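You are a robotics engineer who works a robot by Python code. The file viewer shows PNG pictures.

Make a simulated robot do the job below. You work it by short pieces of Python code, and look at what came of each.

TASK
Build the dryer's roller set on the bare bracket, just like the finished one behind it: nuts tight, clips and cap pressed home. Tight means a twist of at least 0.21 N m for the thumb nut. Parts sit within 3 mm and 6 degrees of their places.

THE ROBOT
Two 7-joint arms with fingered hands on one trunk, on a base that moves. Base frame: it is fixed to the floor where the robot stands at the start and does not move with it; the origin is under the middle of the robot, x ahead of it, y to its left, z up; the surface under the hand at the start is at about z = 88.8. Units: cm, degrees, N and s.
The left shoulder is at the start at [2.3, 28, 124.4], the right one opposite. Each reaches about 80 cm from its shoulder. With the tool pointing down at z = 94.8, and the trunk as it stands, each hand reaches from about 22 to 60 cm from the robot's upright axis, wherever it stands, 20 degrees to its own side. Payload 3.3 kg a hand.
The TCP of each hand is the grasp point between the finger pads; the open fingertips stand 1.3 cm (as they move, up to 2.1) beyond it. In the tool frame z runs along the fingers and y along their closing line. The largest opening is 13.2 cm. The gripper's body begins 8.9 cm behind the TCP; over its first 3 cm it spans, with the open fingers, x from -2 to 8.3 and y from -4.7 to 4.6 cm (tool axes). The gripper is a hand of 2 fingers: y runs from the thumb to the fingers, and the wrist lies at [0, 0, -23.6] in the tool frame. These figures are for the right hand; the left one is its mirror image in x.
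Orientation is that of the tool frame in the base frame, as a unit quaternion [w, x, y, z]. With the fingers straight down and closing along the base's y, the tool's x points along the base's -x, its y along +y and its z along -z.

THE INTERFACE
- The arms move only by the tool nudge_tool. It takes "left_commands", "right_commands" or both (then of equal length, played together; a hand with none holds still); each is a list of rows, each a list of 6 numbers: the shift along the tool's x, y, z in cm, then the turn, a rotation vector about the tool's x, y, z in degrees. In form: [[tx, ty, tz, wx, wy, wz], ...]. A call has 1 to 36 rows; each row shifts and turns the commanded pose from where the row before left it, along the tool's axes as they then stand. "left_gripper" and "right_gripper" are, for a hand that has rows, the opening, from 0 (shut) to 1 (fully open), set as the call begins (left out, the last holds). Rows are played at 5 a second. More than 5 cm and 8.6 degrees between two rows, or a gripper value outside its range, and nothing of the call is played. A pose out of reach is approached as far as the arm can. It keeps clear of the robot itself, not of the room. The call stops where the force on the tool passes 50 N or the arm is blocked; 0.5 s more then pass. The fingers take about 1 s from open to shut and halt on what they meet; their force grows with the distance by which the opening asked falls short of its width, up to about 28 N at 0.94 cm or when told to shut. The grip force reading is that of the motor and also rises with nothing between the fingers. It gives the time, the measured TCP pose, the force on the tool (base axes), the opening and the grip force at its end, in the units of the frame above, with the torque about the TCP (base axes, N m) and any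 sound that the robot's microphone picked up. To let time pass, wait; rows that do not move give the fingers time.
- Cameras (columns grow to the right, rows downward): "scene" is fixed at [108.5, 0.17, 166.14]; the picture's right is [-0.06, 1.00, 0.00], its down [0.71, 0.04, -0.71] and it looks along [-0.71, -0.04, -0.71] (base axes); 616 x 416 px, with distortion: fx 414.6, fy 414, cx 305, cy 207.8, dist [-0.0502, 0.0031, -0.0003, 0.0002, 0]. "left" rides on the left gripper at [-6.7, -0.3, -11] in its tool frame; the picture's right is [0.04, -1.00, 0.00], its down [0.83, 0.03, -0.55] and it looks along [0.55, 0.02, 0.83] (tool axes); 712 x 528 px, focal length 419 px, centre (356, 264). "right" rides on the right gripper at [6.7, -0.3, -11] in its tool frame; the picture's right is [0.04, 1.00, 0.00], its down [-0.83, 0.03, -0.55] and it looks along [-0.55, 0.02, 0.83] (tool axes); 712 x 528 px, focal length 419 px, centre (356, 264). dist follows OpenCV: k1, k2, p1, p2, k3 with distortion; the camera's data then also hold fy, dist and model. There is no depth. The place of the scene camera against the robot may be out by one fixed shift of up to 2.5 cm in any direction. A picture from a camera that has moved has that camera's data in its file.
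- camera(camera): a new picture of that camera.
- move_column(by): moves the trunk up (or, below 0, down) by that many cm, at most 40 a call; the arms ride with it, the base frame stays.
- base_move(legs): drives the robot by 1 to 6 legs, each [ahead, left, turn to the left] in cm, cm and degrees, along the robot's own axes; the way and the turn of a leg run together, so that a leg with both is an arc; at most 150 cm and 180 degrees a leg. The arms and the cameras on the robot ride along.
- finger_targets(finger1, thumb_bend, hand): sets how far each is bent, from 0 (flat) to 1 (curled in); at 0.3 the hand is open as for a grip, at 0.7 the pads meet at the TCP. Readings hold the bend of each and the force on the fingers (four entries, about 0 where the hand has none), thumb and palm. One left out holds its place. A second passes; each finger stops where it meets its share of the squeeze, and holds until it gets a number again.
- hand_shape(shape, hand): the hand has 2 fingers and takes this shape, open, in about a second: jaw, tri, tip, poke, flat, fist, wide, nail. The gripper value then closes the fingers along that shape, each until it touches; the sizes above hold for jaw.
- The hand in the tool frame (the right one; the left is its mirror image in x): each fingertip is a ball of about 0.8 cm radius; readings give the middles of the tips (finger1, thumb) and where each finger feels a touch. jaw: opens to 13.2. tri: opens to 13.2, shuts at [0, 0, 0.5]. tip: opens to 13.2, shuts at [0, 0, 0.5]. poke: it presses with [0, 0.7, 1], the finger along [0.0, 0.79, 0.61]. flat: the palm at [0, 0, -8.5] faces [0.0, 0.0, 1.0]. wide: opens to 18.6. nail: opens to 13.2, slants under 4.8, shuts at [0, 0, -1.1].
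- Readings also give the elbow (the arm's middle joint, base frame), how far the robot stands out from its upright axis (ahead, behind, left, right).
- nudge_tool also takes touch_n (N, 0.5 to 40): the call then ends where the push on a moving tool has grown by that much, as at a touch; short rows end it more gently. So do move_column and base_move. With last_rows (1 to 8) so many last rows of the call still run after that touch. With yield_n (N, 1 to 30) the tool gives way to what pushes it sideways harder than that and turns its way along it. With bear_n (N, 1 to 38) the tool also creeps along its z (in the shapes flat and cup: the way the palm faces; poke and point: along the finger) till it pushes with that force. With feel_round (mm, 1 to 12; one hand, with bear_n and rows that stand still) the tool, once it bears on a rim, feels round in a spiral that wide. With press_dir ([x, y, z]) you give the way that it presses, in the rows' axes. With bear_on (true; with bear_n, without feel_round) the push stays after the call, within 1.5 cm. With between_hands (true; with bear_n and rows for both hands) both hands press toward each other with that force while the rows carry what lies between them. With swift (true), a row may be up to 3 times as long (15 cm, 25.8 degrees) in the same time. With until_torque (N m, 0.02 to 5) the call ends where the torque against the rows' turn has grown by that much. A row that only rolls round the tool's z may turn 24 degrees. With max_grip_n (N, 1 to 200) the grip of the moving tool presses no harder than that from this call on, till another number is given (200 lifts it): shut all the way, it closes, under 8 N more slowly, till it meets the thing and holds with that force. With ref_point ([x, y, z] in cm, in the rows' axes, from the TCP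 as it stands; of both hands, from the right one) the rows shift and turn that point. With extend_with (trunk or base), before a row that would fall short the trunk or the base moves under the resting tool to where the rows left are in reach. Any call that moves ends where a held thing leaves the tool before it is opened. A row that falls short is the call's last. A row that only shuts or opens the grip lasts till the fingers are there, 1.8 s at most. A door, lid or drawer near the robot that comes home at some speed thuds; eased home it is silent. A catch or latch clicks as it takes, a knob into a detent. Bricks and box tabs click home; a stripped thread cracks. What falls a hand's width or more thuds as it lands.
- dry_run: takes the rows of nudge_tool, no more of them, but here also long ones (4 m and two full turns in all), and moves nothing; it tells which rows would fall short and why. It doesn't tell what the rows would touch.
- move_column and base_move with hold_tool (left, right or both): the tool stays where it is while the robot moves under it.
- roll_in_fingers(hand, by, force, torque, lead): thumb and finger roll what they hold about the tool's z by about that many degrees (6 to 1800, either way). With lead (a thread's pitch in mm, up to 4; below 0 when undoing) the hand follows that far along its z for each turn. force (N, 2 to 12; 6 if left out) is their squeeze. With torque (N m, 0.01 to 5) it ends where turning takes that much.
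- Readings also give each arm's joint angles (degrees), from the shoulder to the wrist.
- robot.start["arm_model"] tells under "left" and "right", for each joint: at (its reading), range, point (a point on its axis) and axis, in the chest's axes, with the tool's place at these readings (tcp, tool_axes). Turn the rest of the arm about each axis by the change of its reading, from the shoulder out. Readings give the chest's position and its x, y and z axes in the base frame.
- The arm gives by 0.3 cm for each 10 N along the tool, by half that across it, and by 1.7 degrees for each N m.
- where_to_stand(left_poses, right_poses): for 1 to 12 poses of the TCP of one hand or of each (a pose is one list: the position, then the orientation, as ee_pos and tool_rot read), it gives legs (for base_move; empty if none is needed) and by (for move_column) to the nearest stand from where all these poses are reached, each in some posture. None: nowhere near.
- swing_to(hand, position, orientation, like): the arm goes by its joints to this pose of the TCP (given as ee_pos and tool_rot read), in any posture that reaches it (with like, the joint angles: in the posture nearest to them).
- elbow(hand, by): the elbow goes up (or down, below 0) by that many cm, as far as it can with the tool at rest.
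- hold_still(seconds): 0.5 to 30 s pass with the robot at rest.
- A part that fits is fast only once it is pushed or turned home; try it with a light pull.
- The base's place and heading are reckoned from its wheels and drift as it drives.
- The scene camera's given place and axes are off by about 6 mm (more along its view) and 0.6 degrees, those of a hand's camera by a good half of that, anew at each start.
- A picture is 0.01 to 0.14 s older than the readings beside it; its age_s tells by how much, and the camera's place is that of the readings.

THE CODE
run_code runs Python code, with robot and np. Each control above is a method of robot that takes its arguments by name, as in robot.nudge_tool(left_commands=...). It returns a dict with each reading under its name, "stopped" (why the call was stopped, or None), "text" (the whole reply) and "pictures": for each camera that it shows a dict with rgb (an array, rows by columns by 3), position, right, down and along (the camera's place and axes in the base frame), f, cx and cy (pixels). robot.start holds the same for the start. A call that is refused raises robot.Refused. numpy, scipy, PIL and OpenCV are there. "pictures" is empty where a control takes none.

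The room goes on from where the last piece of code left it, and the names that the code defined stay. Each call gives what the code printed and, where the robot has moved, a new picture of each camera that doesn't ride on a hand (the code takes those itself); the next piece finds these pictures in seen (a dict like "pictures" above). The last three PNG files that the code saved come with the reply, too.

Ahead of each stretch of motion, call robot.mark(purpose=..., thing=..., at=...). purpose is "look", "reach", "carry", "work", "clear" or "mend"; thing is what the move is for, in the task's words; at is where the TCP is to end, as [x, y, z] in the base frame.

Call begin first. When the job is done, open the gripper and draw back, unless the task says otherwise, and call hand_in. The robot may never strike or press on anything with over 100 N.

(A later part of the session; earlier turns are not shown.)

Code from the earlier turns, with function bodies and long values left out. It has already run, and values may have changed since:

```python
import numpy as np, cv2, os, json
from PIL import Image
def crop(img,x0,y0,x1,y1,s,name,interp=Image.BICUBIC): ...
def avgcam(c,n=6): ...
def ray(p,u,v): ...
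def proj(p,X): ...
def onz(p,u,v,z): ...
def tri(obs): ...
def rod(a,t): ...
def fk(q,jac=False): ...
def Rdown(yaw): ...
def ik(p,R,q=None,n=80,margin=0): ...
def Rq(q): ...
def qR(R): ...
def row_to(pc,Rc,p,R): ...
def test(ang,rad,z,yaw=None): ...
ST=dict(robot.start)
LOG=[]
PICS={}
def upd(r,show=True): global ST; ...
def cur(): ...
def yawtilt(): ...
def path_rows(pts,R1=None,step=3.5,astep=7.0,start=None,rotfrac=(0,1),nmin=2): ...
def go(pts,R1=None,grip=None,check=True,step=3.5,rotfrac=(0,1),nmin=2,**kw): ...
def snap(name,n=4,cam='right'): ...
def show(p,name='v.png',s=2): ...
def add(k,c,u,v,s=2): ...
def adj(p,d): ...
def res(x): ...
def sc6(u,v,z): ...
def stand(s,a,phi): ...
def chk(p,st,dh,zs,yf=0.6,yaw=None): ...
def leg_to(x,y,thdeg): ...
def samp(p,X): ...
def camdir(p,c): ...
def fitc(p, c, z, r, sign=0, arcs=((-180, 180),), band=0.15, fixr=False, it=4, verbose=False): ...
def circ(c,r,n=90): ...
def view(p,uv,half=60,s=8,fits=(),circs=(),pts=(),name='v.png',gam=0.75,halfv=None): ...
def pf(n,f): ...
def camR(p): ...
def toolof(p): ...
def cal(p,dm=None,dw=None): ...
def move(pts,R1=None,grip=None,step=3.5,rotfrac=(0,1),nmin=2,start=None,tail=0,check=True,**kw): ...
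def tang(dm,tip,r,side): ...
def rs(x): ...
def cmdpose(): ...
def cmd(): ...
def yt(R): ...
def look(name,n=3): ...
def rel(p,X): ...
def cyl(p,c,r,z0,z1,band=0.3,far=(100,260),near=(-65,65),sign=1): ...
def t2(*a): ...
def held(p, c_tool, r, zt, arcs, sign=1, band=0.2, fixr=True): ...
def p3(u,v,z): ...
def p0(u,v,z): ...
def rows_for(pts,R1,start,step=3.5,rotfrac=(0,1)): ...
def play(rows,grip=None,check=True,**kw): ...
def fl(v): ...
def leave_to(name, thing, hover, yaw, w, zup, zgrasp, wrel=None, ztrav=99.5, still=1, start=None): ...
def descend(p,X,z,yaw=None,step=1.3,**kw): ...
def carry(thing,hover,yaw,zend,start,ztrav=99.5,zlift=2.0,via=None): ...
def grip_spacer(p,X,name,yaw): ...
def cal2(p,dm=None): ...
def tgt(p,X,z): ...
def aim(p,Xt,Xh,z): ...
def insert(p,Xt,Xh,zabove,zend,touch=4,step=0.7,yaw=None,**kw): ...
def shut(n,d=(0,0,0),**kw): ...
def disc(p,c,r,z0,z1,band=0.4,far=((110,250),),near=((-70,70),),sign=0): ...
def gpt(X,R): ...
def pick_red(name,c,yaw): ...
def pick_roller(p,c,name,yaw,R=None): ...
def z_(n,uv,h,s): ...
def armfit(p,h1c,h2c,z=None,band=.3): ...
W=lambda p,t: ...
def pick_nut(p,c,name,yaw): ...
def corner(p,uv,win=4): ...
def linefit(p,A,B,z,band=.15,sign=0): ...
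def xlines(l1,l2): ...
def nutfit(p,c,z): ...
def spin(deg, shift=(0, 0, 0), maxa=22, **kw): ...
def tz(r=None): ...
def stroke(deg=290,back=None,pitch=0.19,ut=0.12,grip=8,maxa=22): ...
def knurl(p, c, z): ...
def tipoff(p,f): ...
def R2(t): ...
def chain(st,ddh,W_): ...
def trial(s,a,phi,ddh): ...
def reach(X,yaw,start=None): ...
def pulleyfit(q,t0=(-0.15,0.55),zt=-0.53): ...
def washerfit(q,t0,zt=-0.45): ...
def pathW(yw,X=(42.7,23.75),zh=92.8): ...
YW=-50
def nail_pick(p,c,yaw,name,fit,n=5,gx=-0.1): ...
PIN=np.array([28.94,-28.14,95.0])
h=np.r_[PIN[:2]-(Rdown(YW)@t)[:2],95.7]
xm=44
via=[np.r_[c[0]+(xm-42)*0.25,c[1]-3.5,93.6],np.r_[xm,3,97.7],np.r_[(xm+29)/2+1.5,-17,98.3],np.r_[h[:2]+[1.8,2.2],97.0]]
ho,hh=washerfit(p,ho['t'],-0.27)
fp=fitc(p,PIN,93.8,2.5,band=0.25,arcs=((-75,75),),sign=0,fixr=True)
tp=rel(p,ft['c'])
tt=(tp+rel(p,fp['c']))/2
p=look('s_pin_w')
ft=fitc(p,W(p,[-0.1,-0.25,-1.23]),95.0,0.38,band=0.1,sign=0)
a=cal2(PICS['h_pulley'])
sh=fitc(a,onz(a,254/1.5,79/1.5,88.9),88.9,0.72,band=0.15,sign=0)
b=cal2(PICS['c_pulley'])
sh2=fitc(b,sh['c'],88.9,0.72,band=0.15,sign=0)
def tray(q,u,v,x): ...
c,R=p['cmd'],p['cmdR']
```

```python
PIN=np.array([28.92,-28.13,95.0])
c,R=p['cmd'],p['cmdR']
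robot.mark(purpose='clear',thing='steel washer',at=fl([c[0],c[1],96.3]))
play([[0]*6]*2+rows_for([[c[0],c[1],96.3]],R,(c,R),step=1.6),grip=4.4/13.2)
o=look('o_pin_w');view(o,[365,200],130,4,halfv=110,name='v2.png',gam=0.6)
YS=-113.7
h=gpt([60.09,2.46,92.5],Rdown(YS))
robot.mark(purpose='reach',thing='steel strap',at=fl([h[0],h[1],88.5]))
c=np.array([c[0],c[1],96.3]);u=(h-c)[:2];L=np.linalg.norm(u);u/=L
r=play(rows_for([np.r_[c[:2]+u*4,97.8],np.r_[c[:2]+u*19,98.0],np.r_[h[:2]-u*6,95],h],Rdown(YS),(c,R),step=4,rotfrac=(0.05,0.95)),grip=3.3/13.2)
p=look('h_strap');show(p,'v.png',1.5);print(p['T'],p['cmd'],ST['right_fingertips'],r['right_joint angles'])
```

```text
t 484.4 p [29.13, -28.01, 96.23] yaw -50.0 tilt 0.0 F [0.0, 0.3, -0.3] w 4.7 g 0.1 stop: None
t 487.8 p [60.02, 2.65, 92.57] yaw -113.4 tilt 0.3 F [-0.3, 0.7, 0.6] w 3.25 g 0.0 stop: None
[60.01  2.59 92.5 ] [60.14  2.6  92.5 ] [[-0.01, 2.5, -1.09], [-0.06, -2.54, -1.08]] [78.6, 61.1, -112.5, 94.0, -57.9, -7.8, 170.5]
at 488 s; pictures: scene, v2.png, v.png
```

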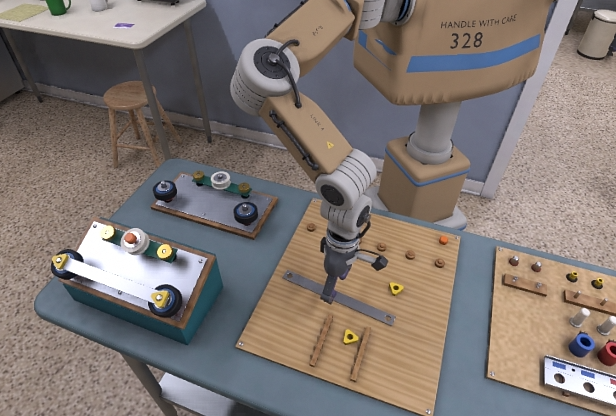

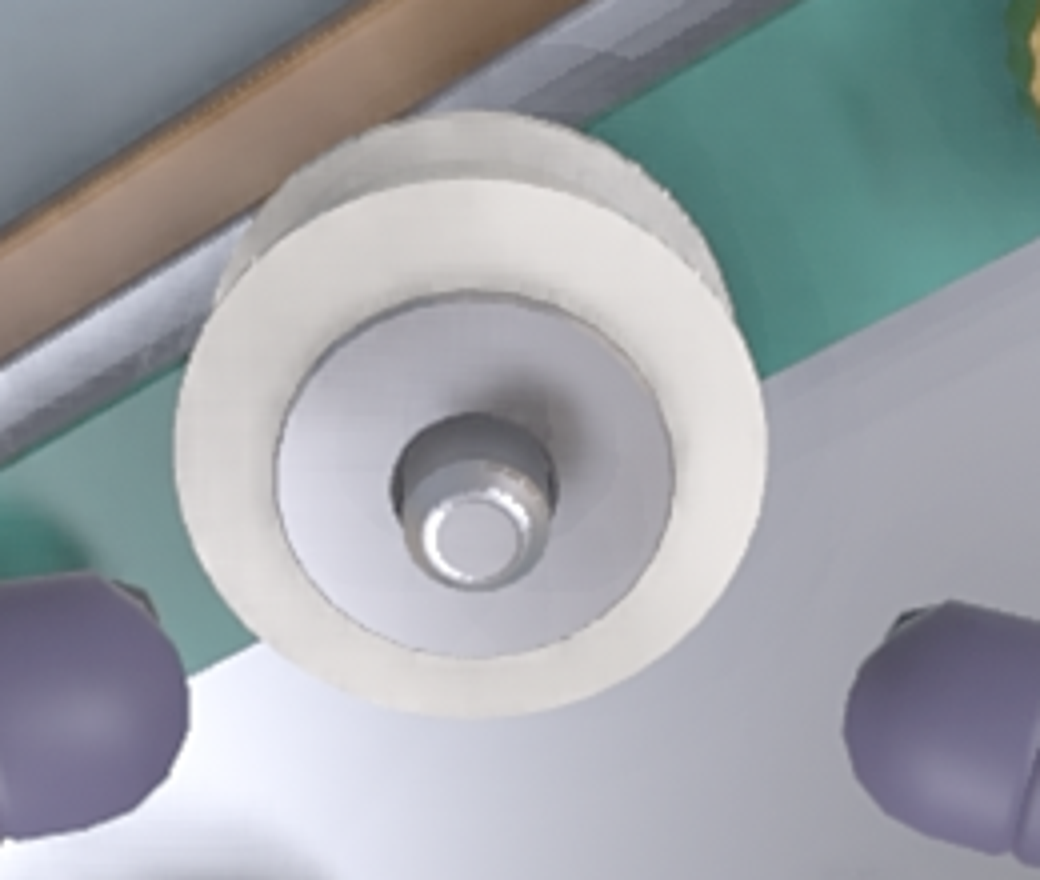

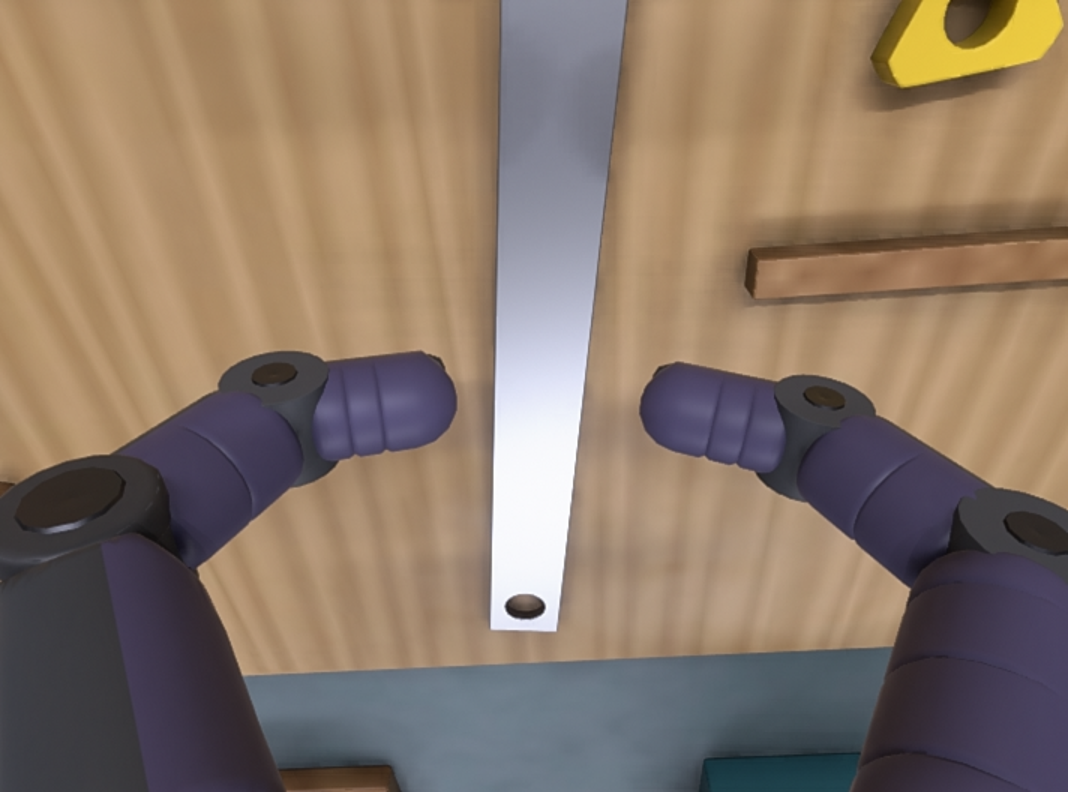

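```python
def strapfit(q,z,y0=0,xa=5,xb=-11,hw=1.2,hx=-11.5,band=0.3,gap=None,verbose=True):
    zt=q['T'][2]-z
    l1=linefit(q,W(q,[xa,y0+hw,zt]),W(q,[xb,y0+hw,zt]),z,band=band);l2=linefit(q,W(q,[xa,y0-hw,zt]),W(q,[xb,y0-hw,zt]),z,band=band)
    d=(l1[1]+l2[1]);d/=np.linalg.norm(d);m=(l1[0]+l2[0])/2;n=np.array([-d[1],d[0]])
    wd=abs((l1[0]-l2[0])@n)
    hc=m+d*((W(q,[hx,0,zt])[:2]-m)@d)
    fh=fitc(q,hc,z,0.72,band=0.35,sign=1,fixr=False)
    cen=m+d*((fh['c'][:2]-m)@d-11.52)
    ang=np.degrees(np.arctan2(-d[1],-d[0]))
    if verbose: print('width %.2f ang %.2f (%.2f %.2f) hole'%(wd,ang,np.degrees(np.arctan2(-l1[1][1],-l1[1][0])),np.degrees(np.arctan2(-l2[1][1],-l2[1][0]))),fh['c'],'r %.2f inl %.2f'%(fh['r'],fh['inl']),'off line %.2f'%((fh['c'][:2]-m)@n),'centre',cen,'rel',rel(q,np.r_[cen,z]),'hole rel',rel(q,fh['c']))
    return dict(c=np.r_[cen,z],ang=ang,fh=fh,d=d)
for z in (88.95,89.0,89.05): s=strapfit(p,z,y0=0.1)
s=strapfit(p,89.0,y0=0.1)
view(p,s['fh']['uv'],35,14,fits=[s['fh']],name='v.png')
print('rail end top',rel(p,onz(p,756/1.5,262/1.5,89.55)),rel(p,onz(p,757/1.5,297/1.5,89.55)),'bottom',rel(p,onz(p,748/1.5,249/1.5,88.75)),rel(p,onz(p,746/1.5,284/1.5,88.75)))
print(sh['c'],np.linalg.norm(sh['c'][:2]-s['fh']['c'][:2]))
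```

```text
width 2.34 ang 66.04 (66.08 66.00) hole [55.23 -8.2  88.95] r 0.69 inl 1.00 off line 0.00 centre [59.91  2.33] rel [-0.28  0.02  3.55] hole rel [-11.8   -0.1    3.58]
width 2.34 ang 66.04 (66.08 66.01) hole [55.25 -8.14 89.  ] r 0.69 inl 1.00 off line 0.00 centre [59.93  2.38] rel [-0.21  0.02  3.5 ] hole rel [-11.73  -0.1    3.53]
width 2.33 ang 66.05 (66.09 66.02) hole [55.28 -8.08 89.05] r 0.69 inl 1.00 off line -0.00 centre [59.96  2.45] rel [-0.15  0.01  3.45] hole rel [-11.67  -0.11   3.48]
width 2.34 ang 66.04 (66.08 66.01) hole [55.25 -8.14 89.  ] r 0.69 inl 1.00 off line 0.00 centre [59.93  2.38] rel [-0.21  0.02  3.5 ] hole rel [-11.73  -0.1    3.53]
rail end top [1.21 4.71 2.94] [0.36 4.94 2.94] bottom [1.21 4.76 3.74] [0.33 4.91 3.74]
[64.72 13.   88.9 ] 23.168768124242863
at 488 s; pictures: v.png
```

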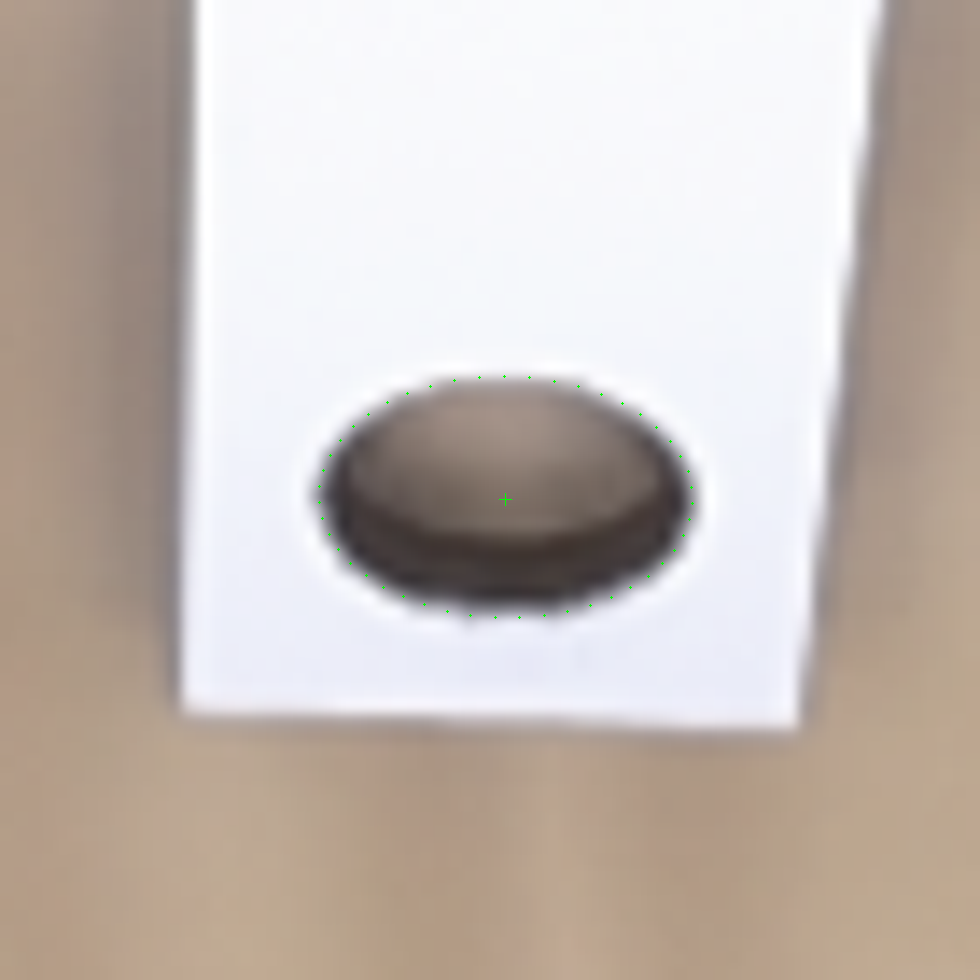

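```python
YS=-113.95;cs=np.array([59.99,2.45,89.05])
def sfit(g):
    s=strapfit(g,89.05,xa=5,xb=-10,band=0.25);return rel(g,s['c'])
q=nail_pick(p,cs,YS,'strap',sfit,n=8)
print(q['T'],q['cmd'],ST['right_joint angles']);show(q,'v.png',1.5)
```

```text
t 489.3 p [59.84, 2.56, 89.04] yaw -113.9 tilt 0.1 F [0.3, 0.0, 0.0] w 3.25 g 0.0 stop: None
width 2.35 ang 65.96 (65.99 65.93) hole [55.33 -8.12 89.05] r 0.69 inl 0.98 off line 0.00 centre [60.02  2.41] rel [-0.09  0.04  0.05] hole rel [-11.61   0.01   0.06]
rel [-0.09  0.04  0.05] [60.03  2.51 89.1 ] [60.04  2.54 89.11]
t 490.8 p [60.09, 2.53, 88.56] yaw -113.9 tilt 0.1 F [0.5, -1.4, 2.7] w 3.31 g 0.2 stop: None
[0.09, -0.39, 3.37] [2.4, 0.1, 0.0, 0.0, 0.6, 0.0] [[0.0, 1.98, -0.3], [-0.02, -2.52, -0.27]]
t 492.5 p [60.08, 2.55, 88.52] yaw -113.9 tilt 0.2 F [0.7, 0.3, 4.9] w 1.98 g 5.0 stop: None
[[-0.06, 1.64, -1.16], [-0.03, -1.92, -1.21]] [5.0, 0.0, 0.1, 0.0, 5.6, 0.0] [[0.02, 1.12, -0.72], [-0.07, -1.36, -0.66]]
[60.06  2.55 88.45] [60.01  2.55 88.37] [71.9, 57.6, -112.7, 86.7, -51.4, -7.6, 167.6]
at 493 s; pictures: scene, v.png
```

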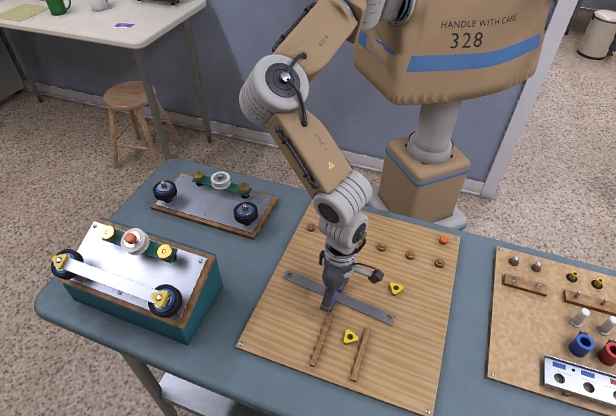

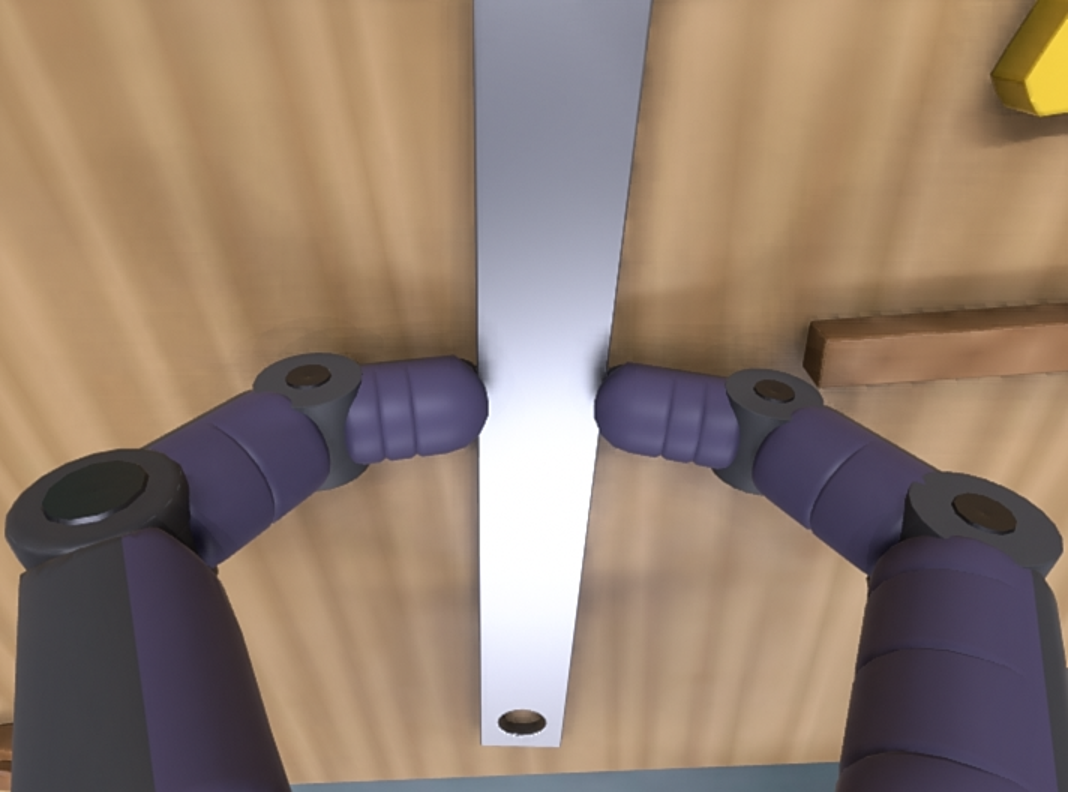

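```python
s0=strapfit(q,89.05,y0=-0.13,xa=5,xb=-10,band=0.25)
robot.mark(purpose='carry',thing='steel strap',at=[37.1,-30.7,94.2])
r=play([[0]*6,[0,0,-0.4,0,0,0],[0,0,-0.7,0,0,0],[0,0,-0.8,0,0,0],[0,0,-0.6,0,0,0]],grip=0);print(r['right_fingertips'],r['right_finger forces'],r.get('right_touch'),r['right_wrist_torque'])
q=look('l_strap');show(q,'v.png',1.5);print(q['T'])
s=robot.camera(camera='scene')['pictures']['scene'];Image.fromarray(s['rgb'][230:350,260:420]).resize((1120,840),Image.BICUBIC).save('v2.png')
```

```text
width 2.33 ang 65.91 (65.95 65.87) hole [55.21 -8.02 89.05] r 0.69 inl 0.97 off line -0.00 centre [59.91  2.5 ] rel [-0.11 -0.12 -0.6 ] hole rel [-11.63  -0.14  -0.58]
t 494.2 p [59.98, 2.61, 90.74] yaw -113.9 tilt 0.2 F [0.2, 0.3, 0.5] w 0.33 g 8.2 stop: stopped in row 5 (right hand): the held thing left the tool; the commanded pose is now the measured one
[[0.02, 0.38, -1.38], [0.03, -0.99, -1.35]] [0.0, 0.1, 0.0, 0.0, 0.0, 0.1] None [0.04, -0.02, -0.03]
[59.9   2.59 90.81]
at 494 s; pictures: scene, v.png, v2.png
```

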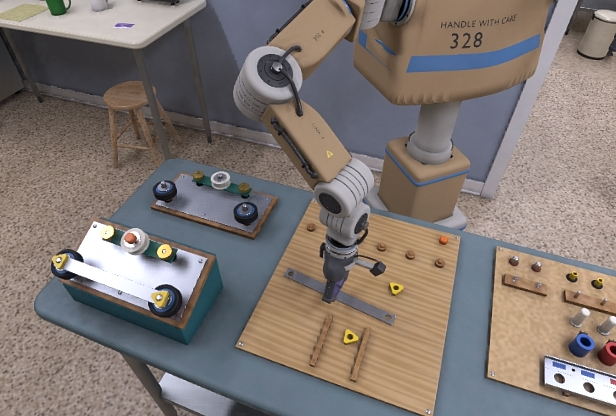

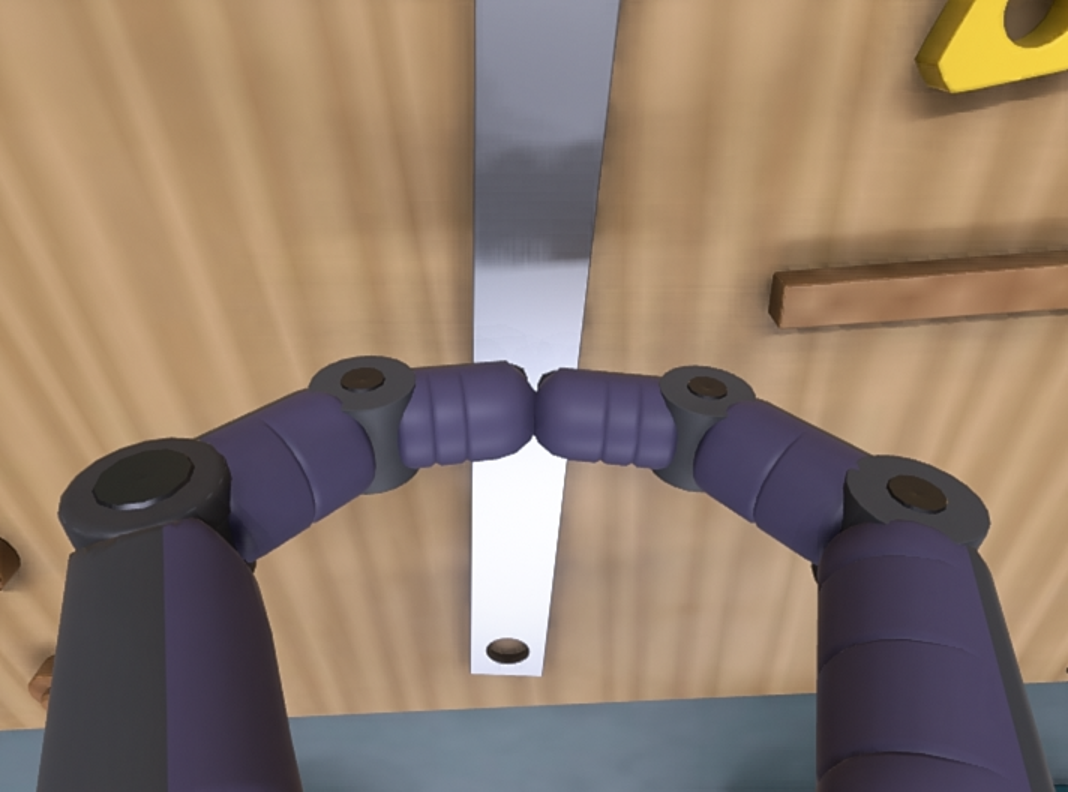

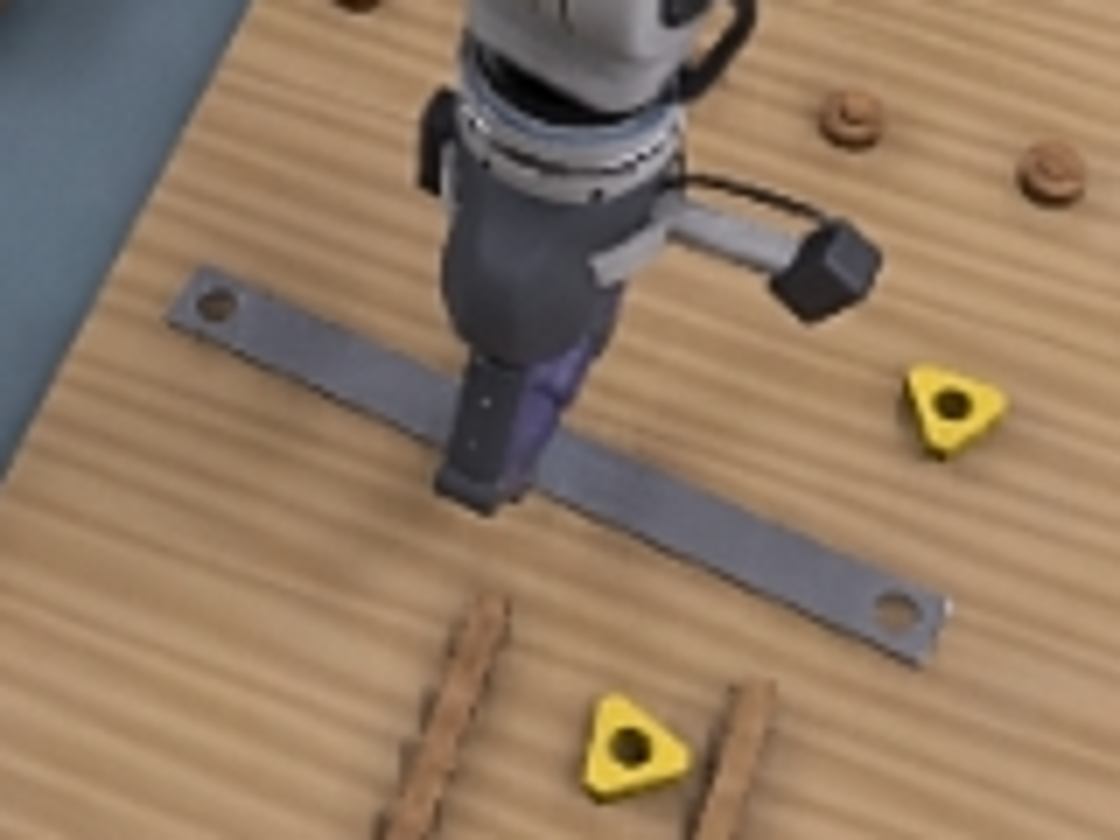

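```python
s=strapfit(q,89.05,y0=-0.5,xa=5,xb=-10,band=0.35)
YS=s['ang']-180;cs=s['c'];print(YS,cs)
robot.mark(purpose='mend',thing='steel strap',at=fl([cs[0],cs[1],88.3]))
tg=np.r_[(cs-Rdown(YS)@np.array([-0.1,0,0]))[:2],89.1]
rows=rows_for([np.r_[tg[:2],90.0],tg],Rdown(YS),(q['cmd'],q['cmdR']),step=0.6)
r=play(rows,grip=3.3/13.2)
g=look('g_strap2');s=strapfit(g,89.05,xa=5,xb=-10,band=0.25);t=rel(g,s['c']);print(ST['right_fingertips'])
assert ST['right_width']>3.0 and abs(t[1])<0.3
r=upd(robot.nudge_tool(right_commands=[[float(t[0]+0.1),float(t[1]+0.03),0.45,0,0,0],[0,0,0.3,0,0,0],[0,0,0.15,0,0,0],[0]*6,[0]*6],bear_n=10));print(r['right_mean force'],r['right_fingertips'],r['right_finger forces'],r.get('right_touch'))
g=look('g2_strap2');print(g['T'],g['cmd']);view(g,[365,255],100,5,halfv=60,name='v.png',gam=0.6)
```

```text
width 2.34 ang 64.85 (64.87 64.83) hole [54.58 -7.83 89.05] r 0.69 inl 1.00 off line 0.00 centre [59.47  2.6 ] rel [-0.17 -0.39  1.76] hole rel [-11.68  -0.64   1.77]
-115.15079309435957 [59.47  2.6  89.05]
t 495.7 p [59.58, 2.65, 89.05] yaw -115.0 tilt 0.4 F [-0.6, -1.0, -0.1] w 3.08 g 0.1 stop: None
width 2.32 ang 64.91 (64.95 64.87) hole [54.73 -7.73 89.05] r 0.69 inl 1.00 off line 0.00 centre [59.61  2.7 ] rel [ 0.07  0.1  -0.03] hole rel [-11.45   0.06  -0.02]
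[[-0.03, 2.43, -1.07], [0.01, -2.5, -1.05]]
t 497.2 p [59.66, 2.75, 88.57] yaw -115.0 tilt 0.4 F [-2.0, -2.4, 14.7] w 3.28 g 0.0 stop: None
[-2.08, -2.71, 14.22] [[-0.03, 2.43, -1.07], [0.01, -2.5, -1.05]] [7.0, 0.1, 0.1, 0.1, 7.9, 0.1] [[0.08, 2.01, -0.31], [-0.03, -2.2, -0.29]]
[59.54  2.8  88.37] [59.66  2.77 88.06]
at 497 s; pictures: scene, v.png
```

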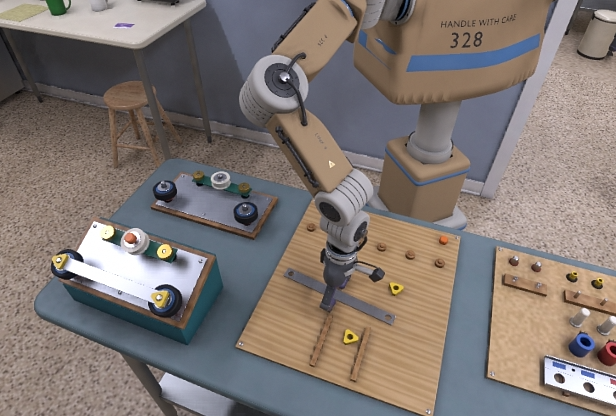

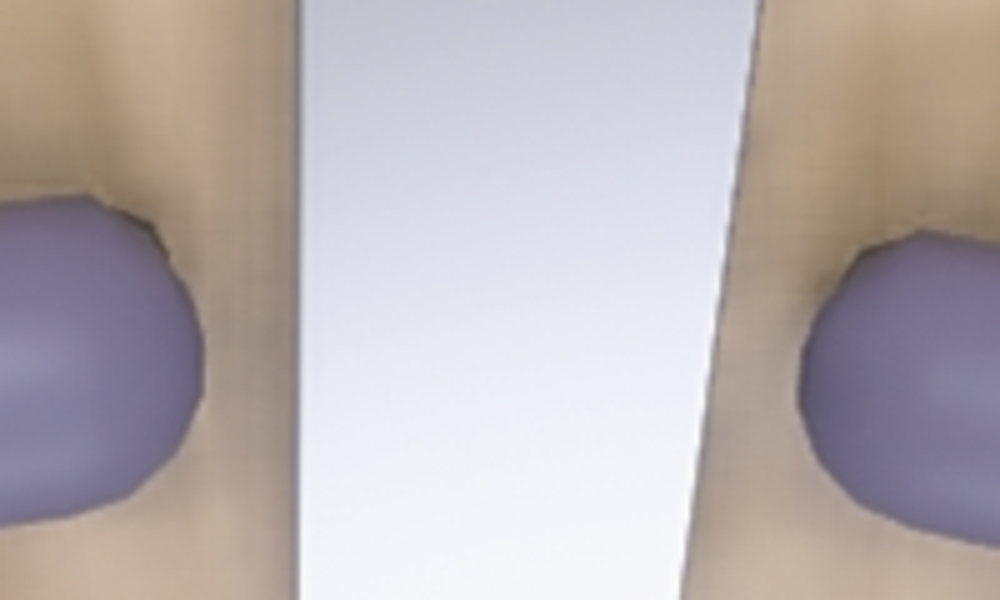

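```python
r=upd(robot.nudge_tool(right_commands=[[0]*6]*8,right_gripper=0,max_grip_n=12,bear_n=12));print(r['right_mean force'],r['right_fingertips'],r['right_finger forces'],r.get('right_touch'))
q=look('c_strap2');print(q['T'],q['cmd']);view(q,[365,255],100,5,halfv=60,name='v.png',gam=0.6)
s=strapfit(q,89.05,y0=np.mean(np.array(ST['right_fingertips'])[:,1]),xa=5,xb=-10,band=0.3)
```

```text
t 499.0 p [59.78, 2.83, 88.33] yaw -115.0 tilt 0.3 F [-0.4, -0.5, 12.5] w 2.2 g 5.1 stop: None
[-0.34, -0.18, 10.75] [[-0.07, 1.72, -1.19], [-0.07, -1.9, -1.31]] [8.9, 0.0, 0.0, 0.1, 8.4, 0.1] [[-0.02, 1.43, -0.65], [0.03, -1.64, -0.54]]
[59.67  2.81 88.23] [59.68  2.83 87.95]
width 2.32 ang 64.87 (64.90 64.84) hole [54.64 -7.7  89.05] r 0.68 inl 0.98 off line -0.00 centre [59.54  2.73] rel [-0.13 -0.09 -0.82] hole rel [-11.65  -0.13  -0.83]
at 499 s; pictures: scene, v.png
```

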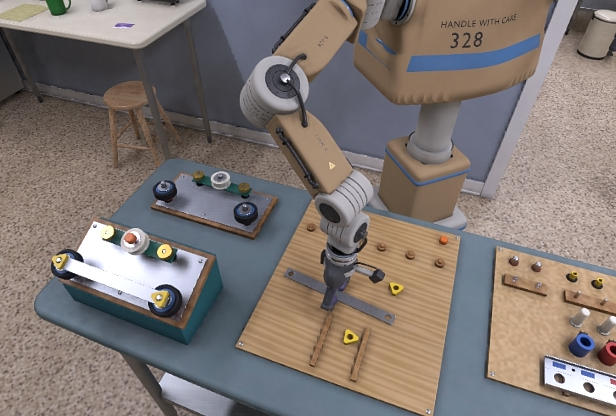

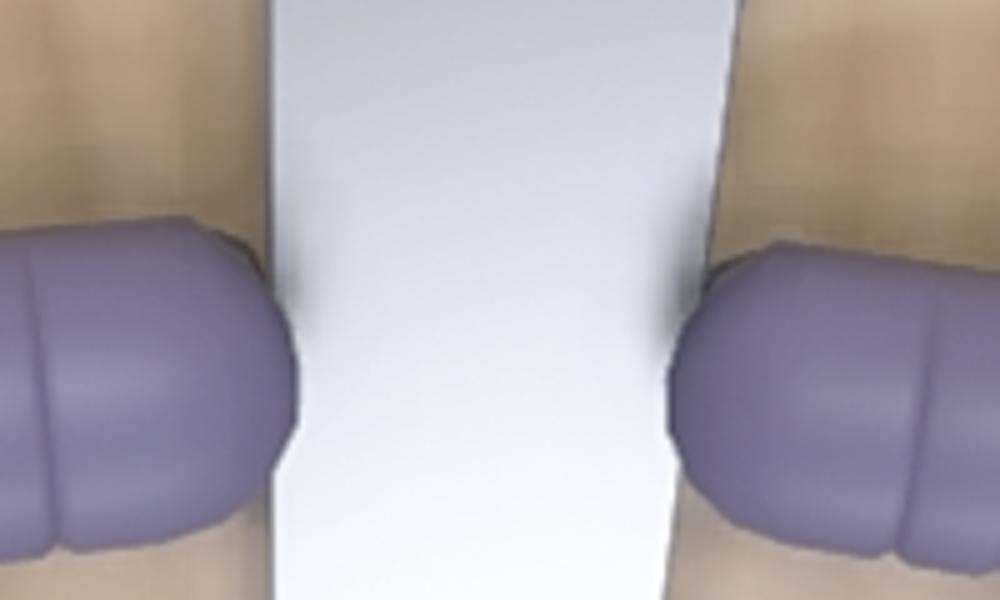

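```python
print([ (l.get('time'),l.get('right_width'),l.get('right_grasp_force')) for l in LOG[-8:]])
r=upd(robot.nudge_tool(right_commands=[[0]*6]*5,right_gripper=0,max_grip_n=20,bear_n=12));print(r['right_mean force'],r['right_fingertips'],r['right_finger forces'],r.get('right_touch'),r['right_bend'])
print(r['text'][-900:])
q=look('c_strap3');print(q['T'],q['cmd']);view(q,[365,255],100,5,halfv=60,name='v.png',gam=0.6)
```

```text
[(487.8, 3.25, 0.0), (489.3, 3.25, 0.0), (490.8, 3.31, 0.2), (492.5, 1.98, 5.0), (494.2, 0.33, 8.2), (495.7, 3.08, 0.1), (497.2, 3.28, 0.0), (499.0, 2.2, 5.1)]
t 500.4 p [59.79, 2.83, 88.33] yaw -115.0 tilt 0.3 F [-0.5, -1.1, 11.4] w 2.19 g 4.8 stop: None
[-0.49, -0.93, 12.01] [[0.05, 1.56, -1.29], [-0.07, -1.9, -1.31]] [8.8, 0.0, 0.1, 0.1, 8.7, 0.1] [[-0.03, 1.35, -0.67], [0.0, -1.68, -0.75]] [0.71, 0.52]

left_elbow: [10.47, 70.66, 161.59]
right_ee_pos: [59.79, 2.83, 88.33]
right_tool_rot: [-0.002, 0.843, 0.537, -0.001]
right_force: [-0.5, -1.1, 11.4]
right_mean force: [-0.49, -0.93, 12.01]
right_wrist_torque: [0.02, 0.0, -0.04]
right_width: 2.19
right_grasp_force: 4.8
right_shape: nail
right_bend: [0.71, 0.52]
right_finger forces: [8.8, 0.0, 0.1, 0.1, 8.7, 0.1]
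right_fingertips: [[0.05, 1.56, -1.29], [-0.07, -1.9, -1.31]]
right_touch: [[-0.03, 1.35, -0.67], [0.0, -1.68, -0.75]]
right_joint angles: [70.5, 57.6, -110.8, 86.8, -52.0, -8.3, 168.5]
right_elbow: [50.36, -9.74, 131.39]
right joints allow a turn about the tool's z of: [10.0, -350.0]
trunk travel left (down, up): [-66.6, 9.5]
robot x, y, heading: [11.88, 28.53, 25.1]
stands out: [39.9, 29.7, 45.1, 58.0]
chest position: [12.24, 28.6, 138.38]
chest axes: [[0.9052, 0.4249, -0.0036], [-0.4249, 0.9052, 0.0002], [0.0033, 0.0013, 1.0]]
[59.68  2.79 88.2 ] [59.68  2.76 87.88]
at 500 s; pictures: scene, v.png
```

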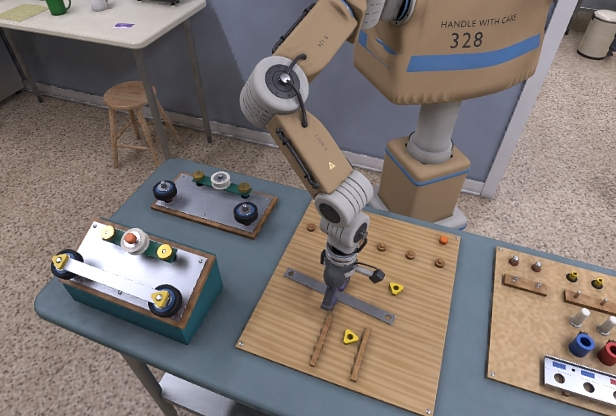

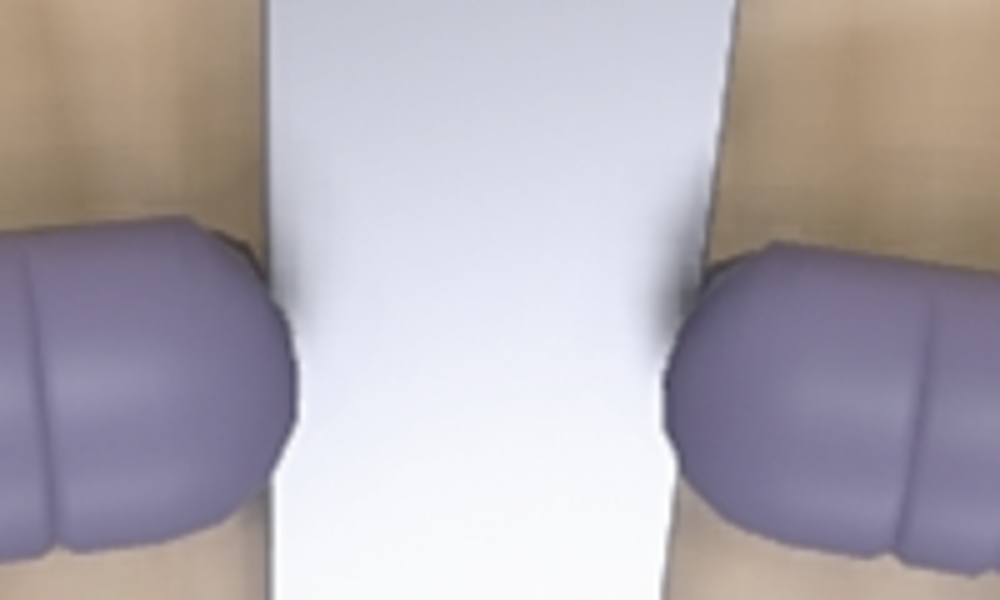

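```python
a=cal2(PICS['h_strap'])
E=linefit(a,onz(a,260/1.5,676/1.5,88.75),onz(a,880/1.5,649/1.5,88.75),88.75,band=0.5);print('edge',E,np.degrees(np.arctan2(E[1][1],E[1][0])))
b=cal2(PICS['h_roll2'])
E2=linefit(b,onz(b,80/1.5,22/1.5,88.75),onz(b,265/1.5,300/1.5,88.75),88.75,band=0.4);print('edge',E2,np.degrees(np.arctan2(E2[1][1],E2[1][0])))
s=strapfit(q,89.05,y0=-0.1,xa=5,xb=-10,band=0.3)
for e in (E,E2):
    X=xlines(e,(s['c'][:2],s['d']));print(X,np.linalg.norm(X-s['c'][:2]))
# board thickness from the pictures that saw the -y side of the board
for n in ('h_postB_bush','h_postB_roll','s_postB_roll'):
    w=cal2(PICS[n]);uv=proj(w,[[46,-8.3,88.75],[46,-8.3,87.75]]);print(n,uv)
w=cal2(PICS['s_postB_roll']);view(w,[670,200],42,10,halfv=50,name='v.png')
w=cal2(PICS['h_postB_roll']);view(w,[625,200],42,10,halfv=50,name='v2.png',pts=[[E2[0][0]+E2[1][0]*k,E2[0][1]+E2[1][1]*k,z] for k in (-14,-12,-10,-8) for z in (88.75,87.75)])
show(q,'v3.png',1.3)
```

```text
edge (array([43.99, -8.59]), array([ 0.96, -0.28])) -16.409566987435504
edge (array([ 55.92, -12.12]), array([ 0.96, -0.29])) -17.094648698955183
width 2.31 ang 64.87 (64.89 64.85) hole [54.66 -7.68 89.05] r 0.68 inl 0.96 off line -0.00 centre [59.55  2.75] rel [-0.09 -0.1  -0.85] hole rel [-11.61  -0.14  -0.85]
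[ 52.99 -11.24] 15.452590909360532
[ 53.   -11.22] 15.432675212463272
h_postB_bush [[625.95  83.48]
 [614.91  79.6 ]]
h_postB_roll [[636.74  89.73]
 [624.85  85.4 ]]
s_postB_roll [[716.51 122.3 ]
 [697.2  115.18]]
at 500 s; pictures: v.png, v2.png, v3.png
```

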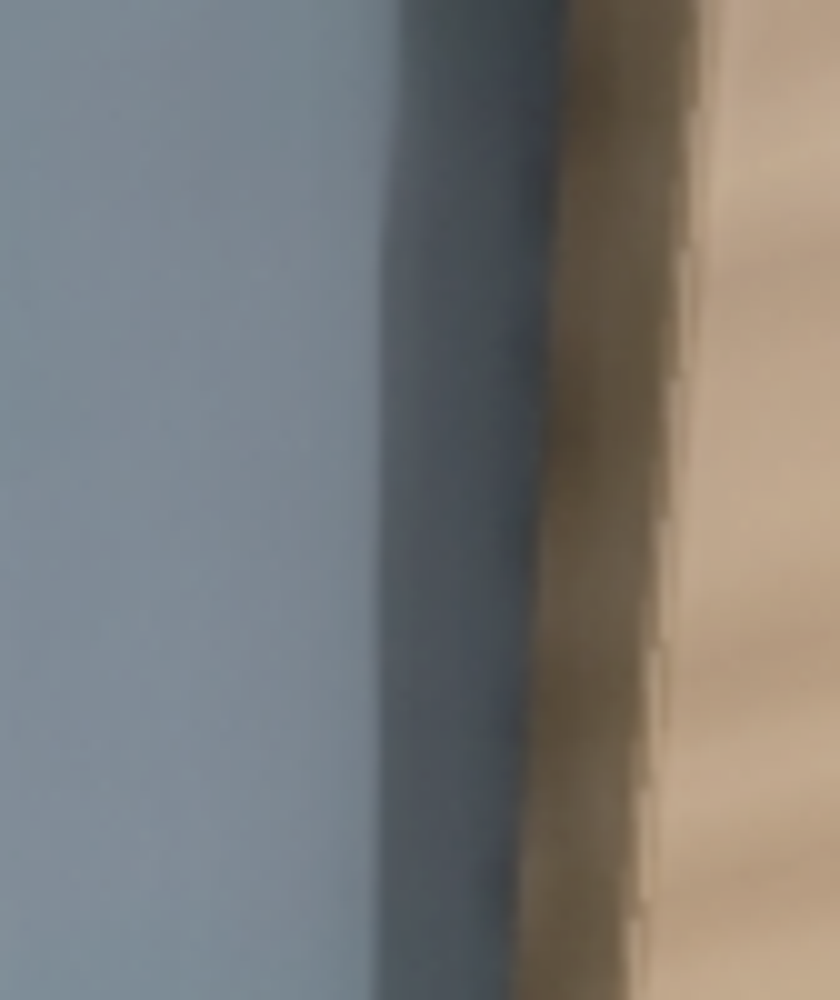

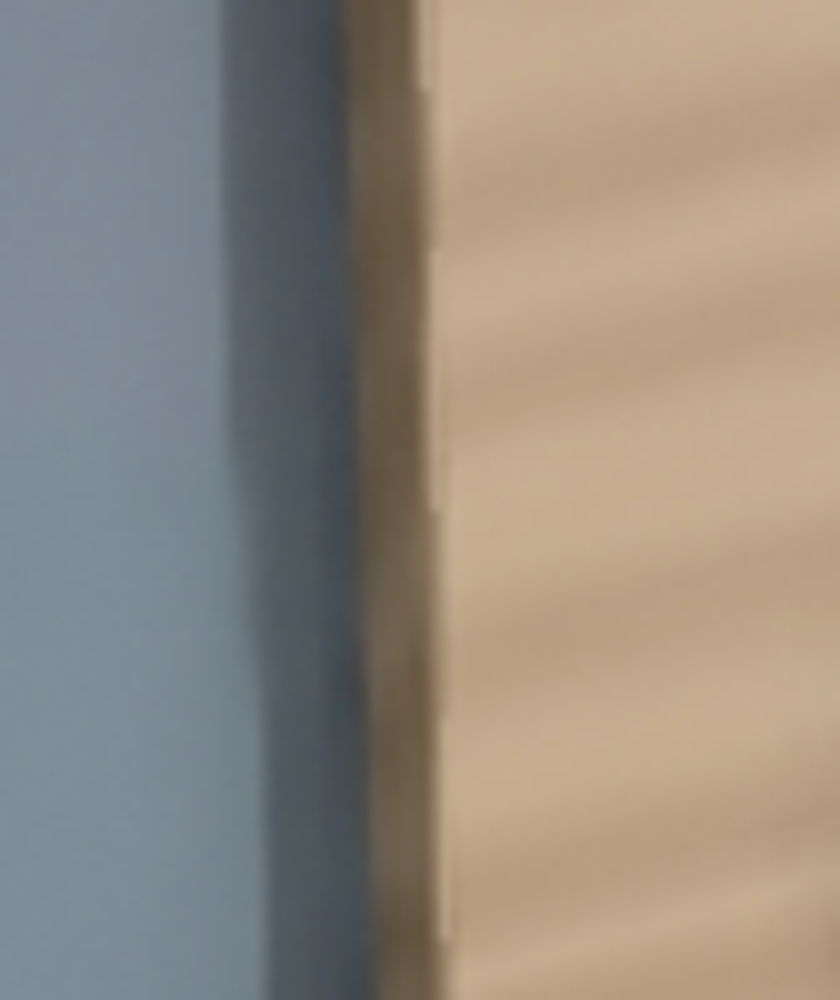

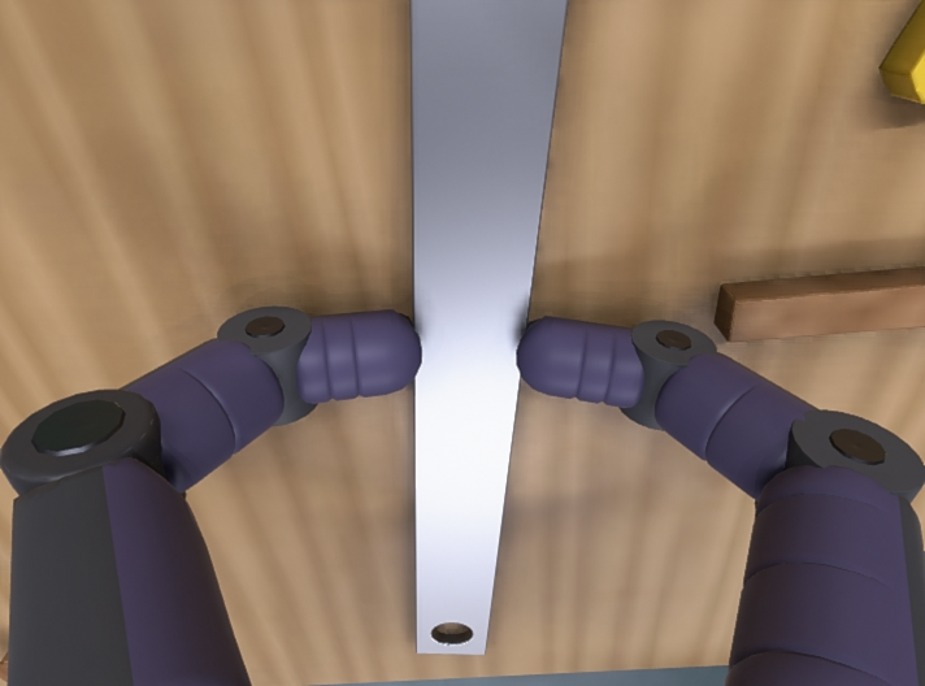

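```python
robot.mark(purpose='mend',thing='steel strap',at=[52.4,-12.7,88.4])
w=np.array([0.3,0.6]+[1.0]*12+[0.8,0.5]);w*=14.0/w.sum()
rows=[[0,0,-0.28,0,0,0]]+[[-float(d),0,0,0,0,0] for d in w]
r=play(rows,bear_n=3,max_grip_n=5);print(r['right_fingertips'],r['right_finger forces'],r.get('right_touch'))
q=look('d_strap');print(q['T'],q['cmd']);show(q,'v.png',1.3)
s=strapfit(q,89.05,y0=np.mean(np.array(ST['right_fingertips'])[:,1]),xa=5,xb=-10,band=0.35)
```

```text
t 504.3 p [53.72, -9.77, 88.51] yaw -115.0 tilt 0.4 F [0.8, 1.1, 4.3] w 1.93 g 4.7 stop: None
[[-0.01, 1.56, -1.23], [-0.02, -1.94, -1.15]] [5.3, 0.0, 0.1, 0.0, 6.1, 0.0] [[-0.01, 1.06, -0.56], [-0.04, -1.3, -0.43]]
[53.76 -9.93 88.48] [53.73 -9.97 88.51]
width 2.31 ang 65.15 (65.20 65.10) hole [ 48.97 -20.04  89.05] r 0.68 inl 1.00 off line 0.00 centre [53.81 -9.58] rel [ 0.34 -0.11 -0.57] hole rel [-11.18  -0.09  -0.56]
at 504 s; pictures: scene, v.png
```

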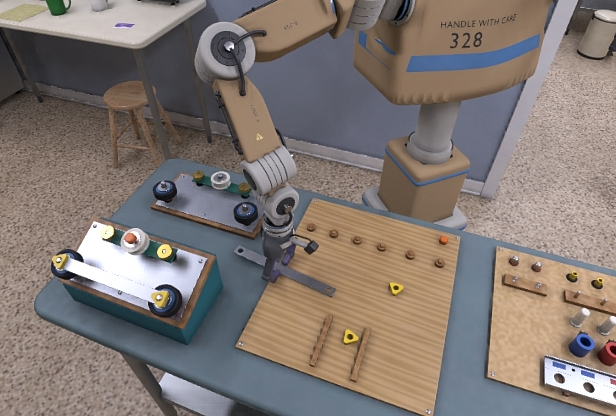

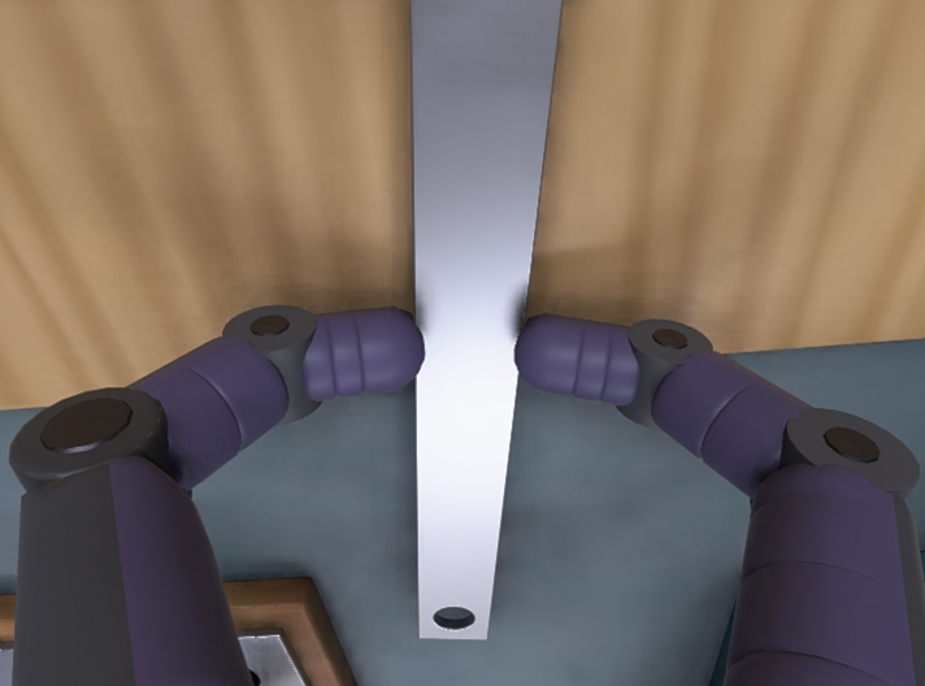

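```python
print('base edge',onz(q,312/1.3,578/1.3,89.2),onz(q,355/1.3,686/1.3,88.3))
w=np.array([0.5,0.8,0.8,0.8,0.5,0.25]);w*=3.65/w.sum()
r=play([[-float(d),0,0.015,0,0,0] for d in w]);print(r['right_fingertips'],r['right_finger forces'],r.get('right_touch'))
q=look('d2_strap');print(q['T'],q['cmd']);show(q,'v.png',1.3)
s=strapfit(q,89.05,y0=np.mean(np.array(ST['right_fingertips'])[:,1]),xa=5,xb=-10,band=0.35,hx=-10.9)
sc=robot.camera(camera='scene')['pictures']['scene'];Image.fromarray(sc['rgb'][200:310,200:350]).resize((1200,880),Image.BICUBIC).save('v2.png')
```

```text
base edge [ 45.94 -16.17  89.2 ] [ 42.73 -24.35  88.3 ]
t 505.7 p [52.15, -13.29, 88.44] yaw -115.0 tilt 0.3 F [-0.1, 1.4, 1.8] w 1.91 g 4.5 stop: None
[[-0.01, 1.59, -1.08], [-0.02, -1.94, -1.15]] [3.9, 0.0, 0.0, 0.0, 5.2, 0.0] [[0.02, 1.08, -0.51], [0.01, -1.24, -0.43]]
[ 52.21 -13.25  88.45] [ 52.17 -13.26  88.47]
width 2.36 ang 64.88 (64.55 65.22) hole [ 47.25 -22.61  89.05] r 0.81 inl 0.41 off line -0.41 centre [ 52.51 -12.35] rel [ 0.95 -0.11 -0.6 ] hole rel [-10.57  -0.55  -0.59]
at 506 s; pictures: scene, v.png, v2.png
```

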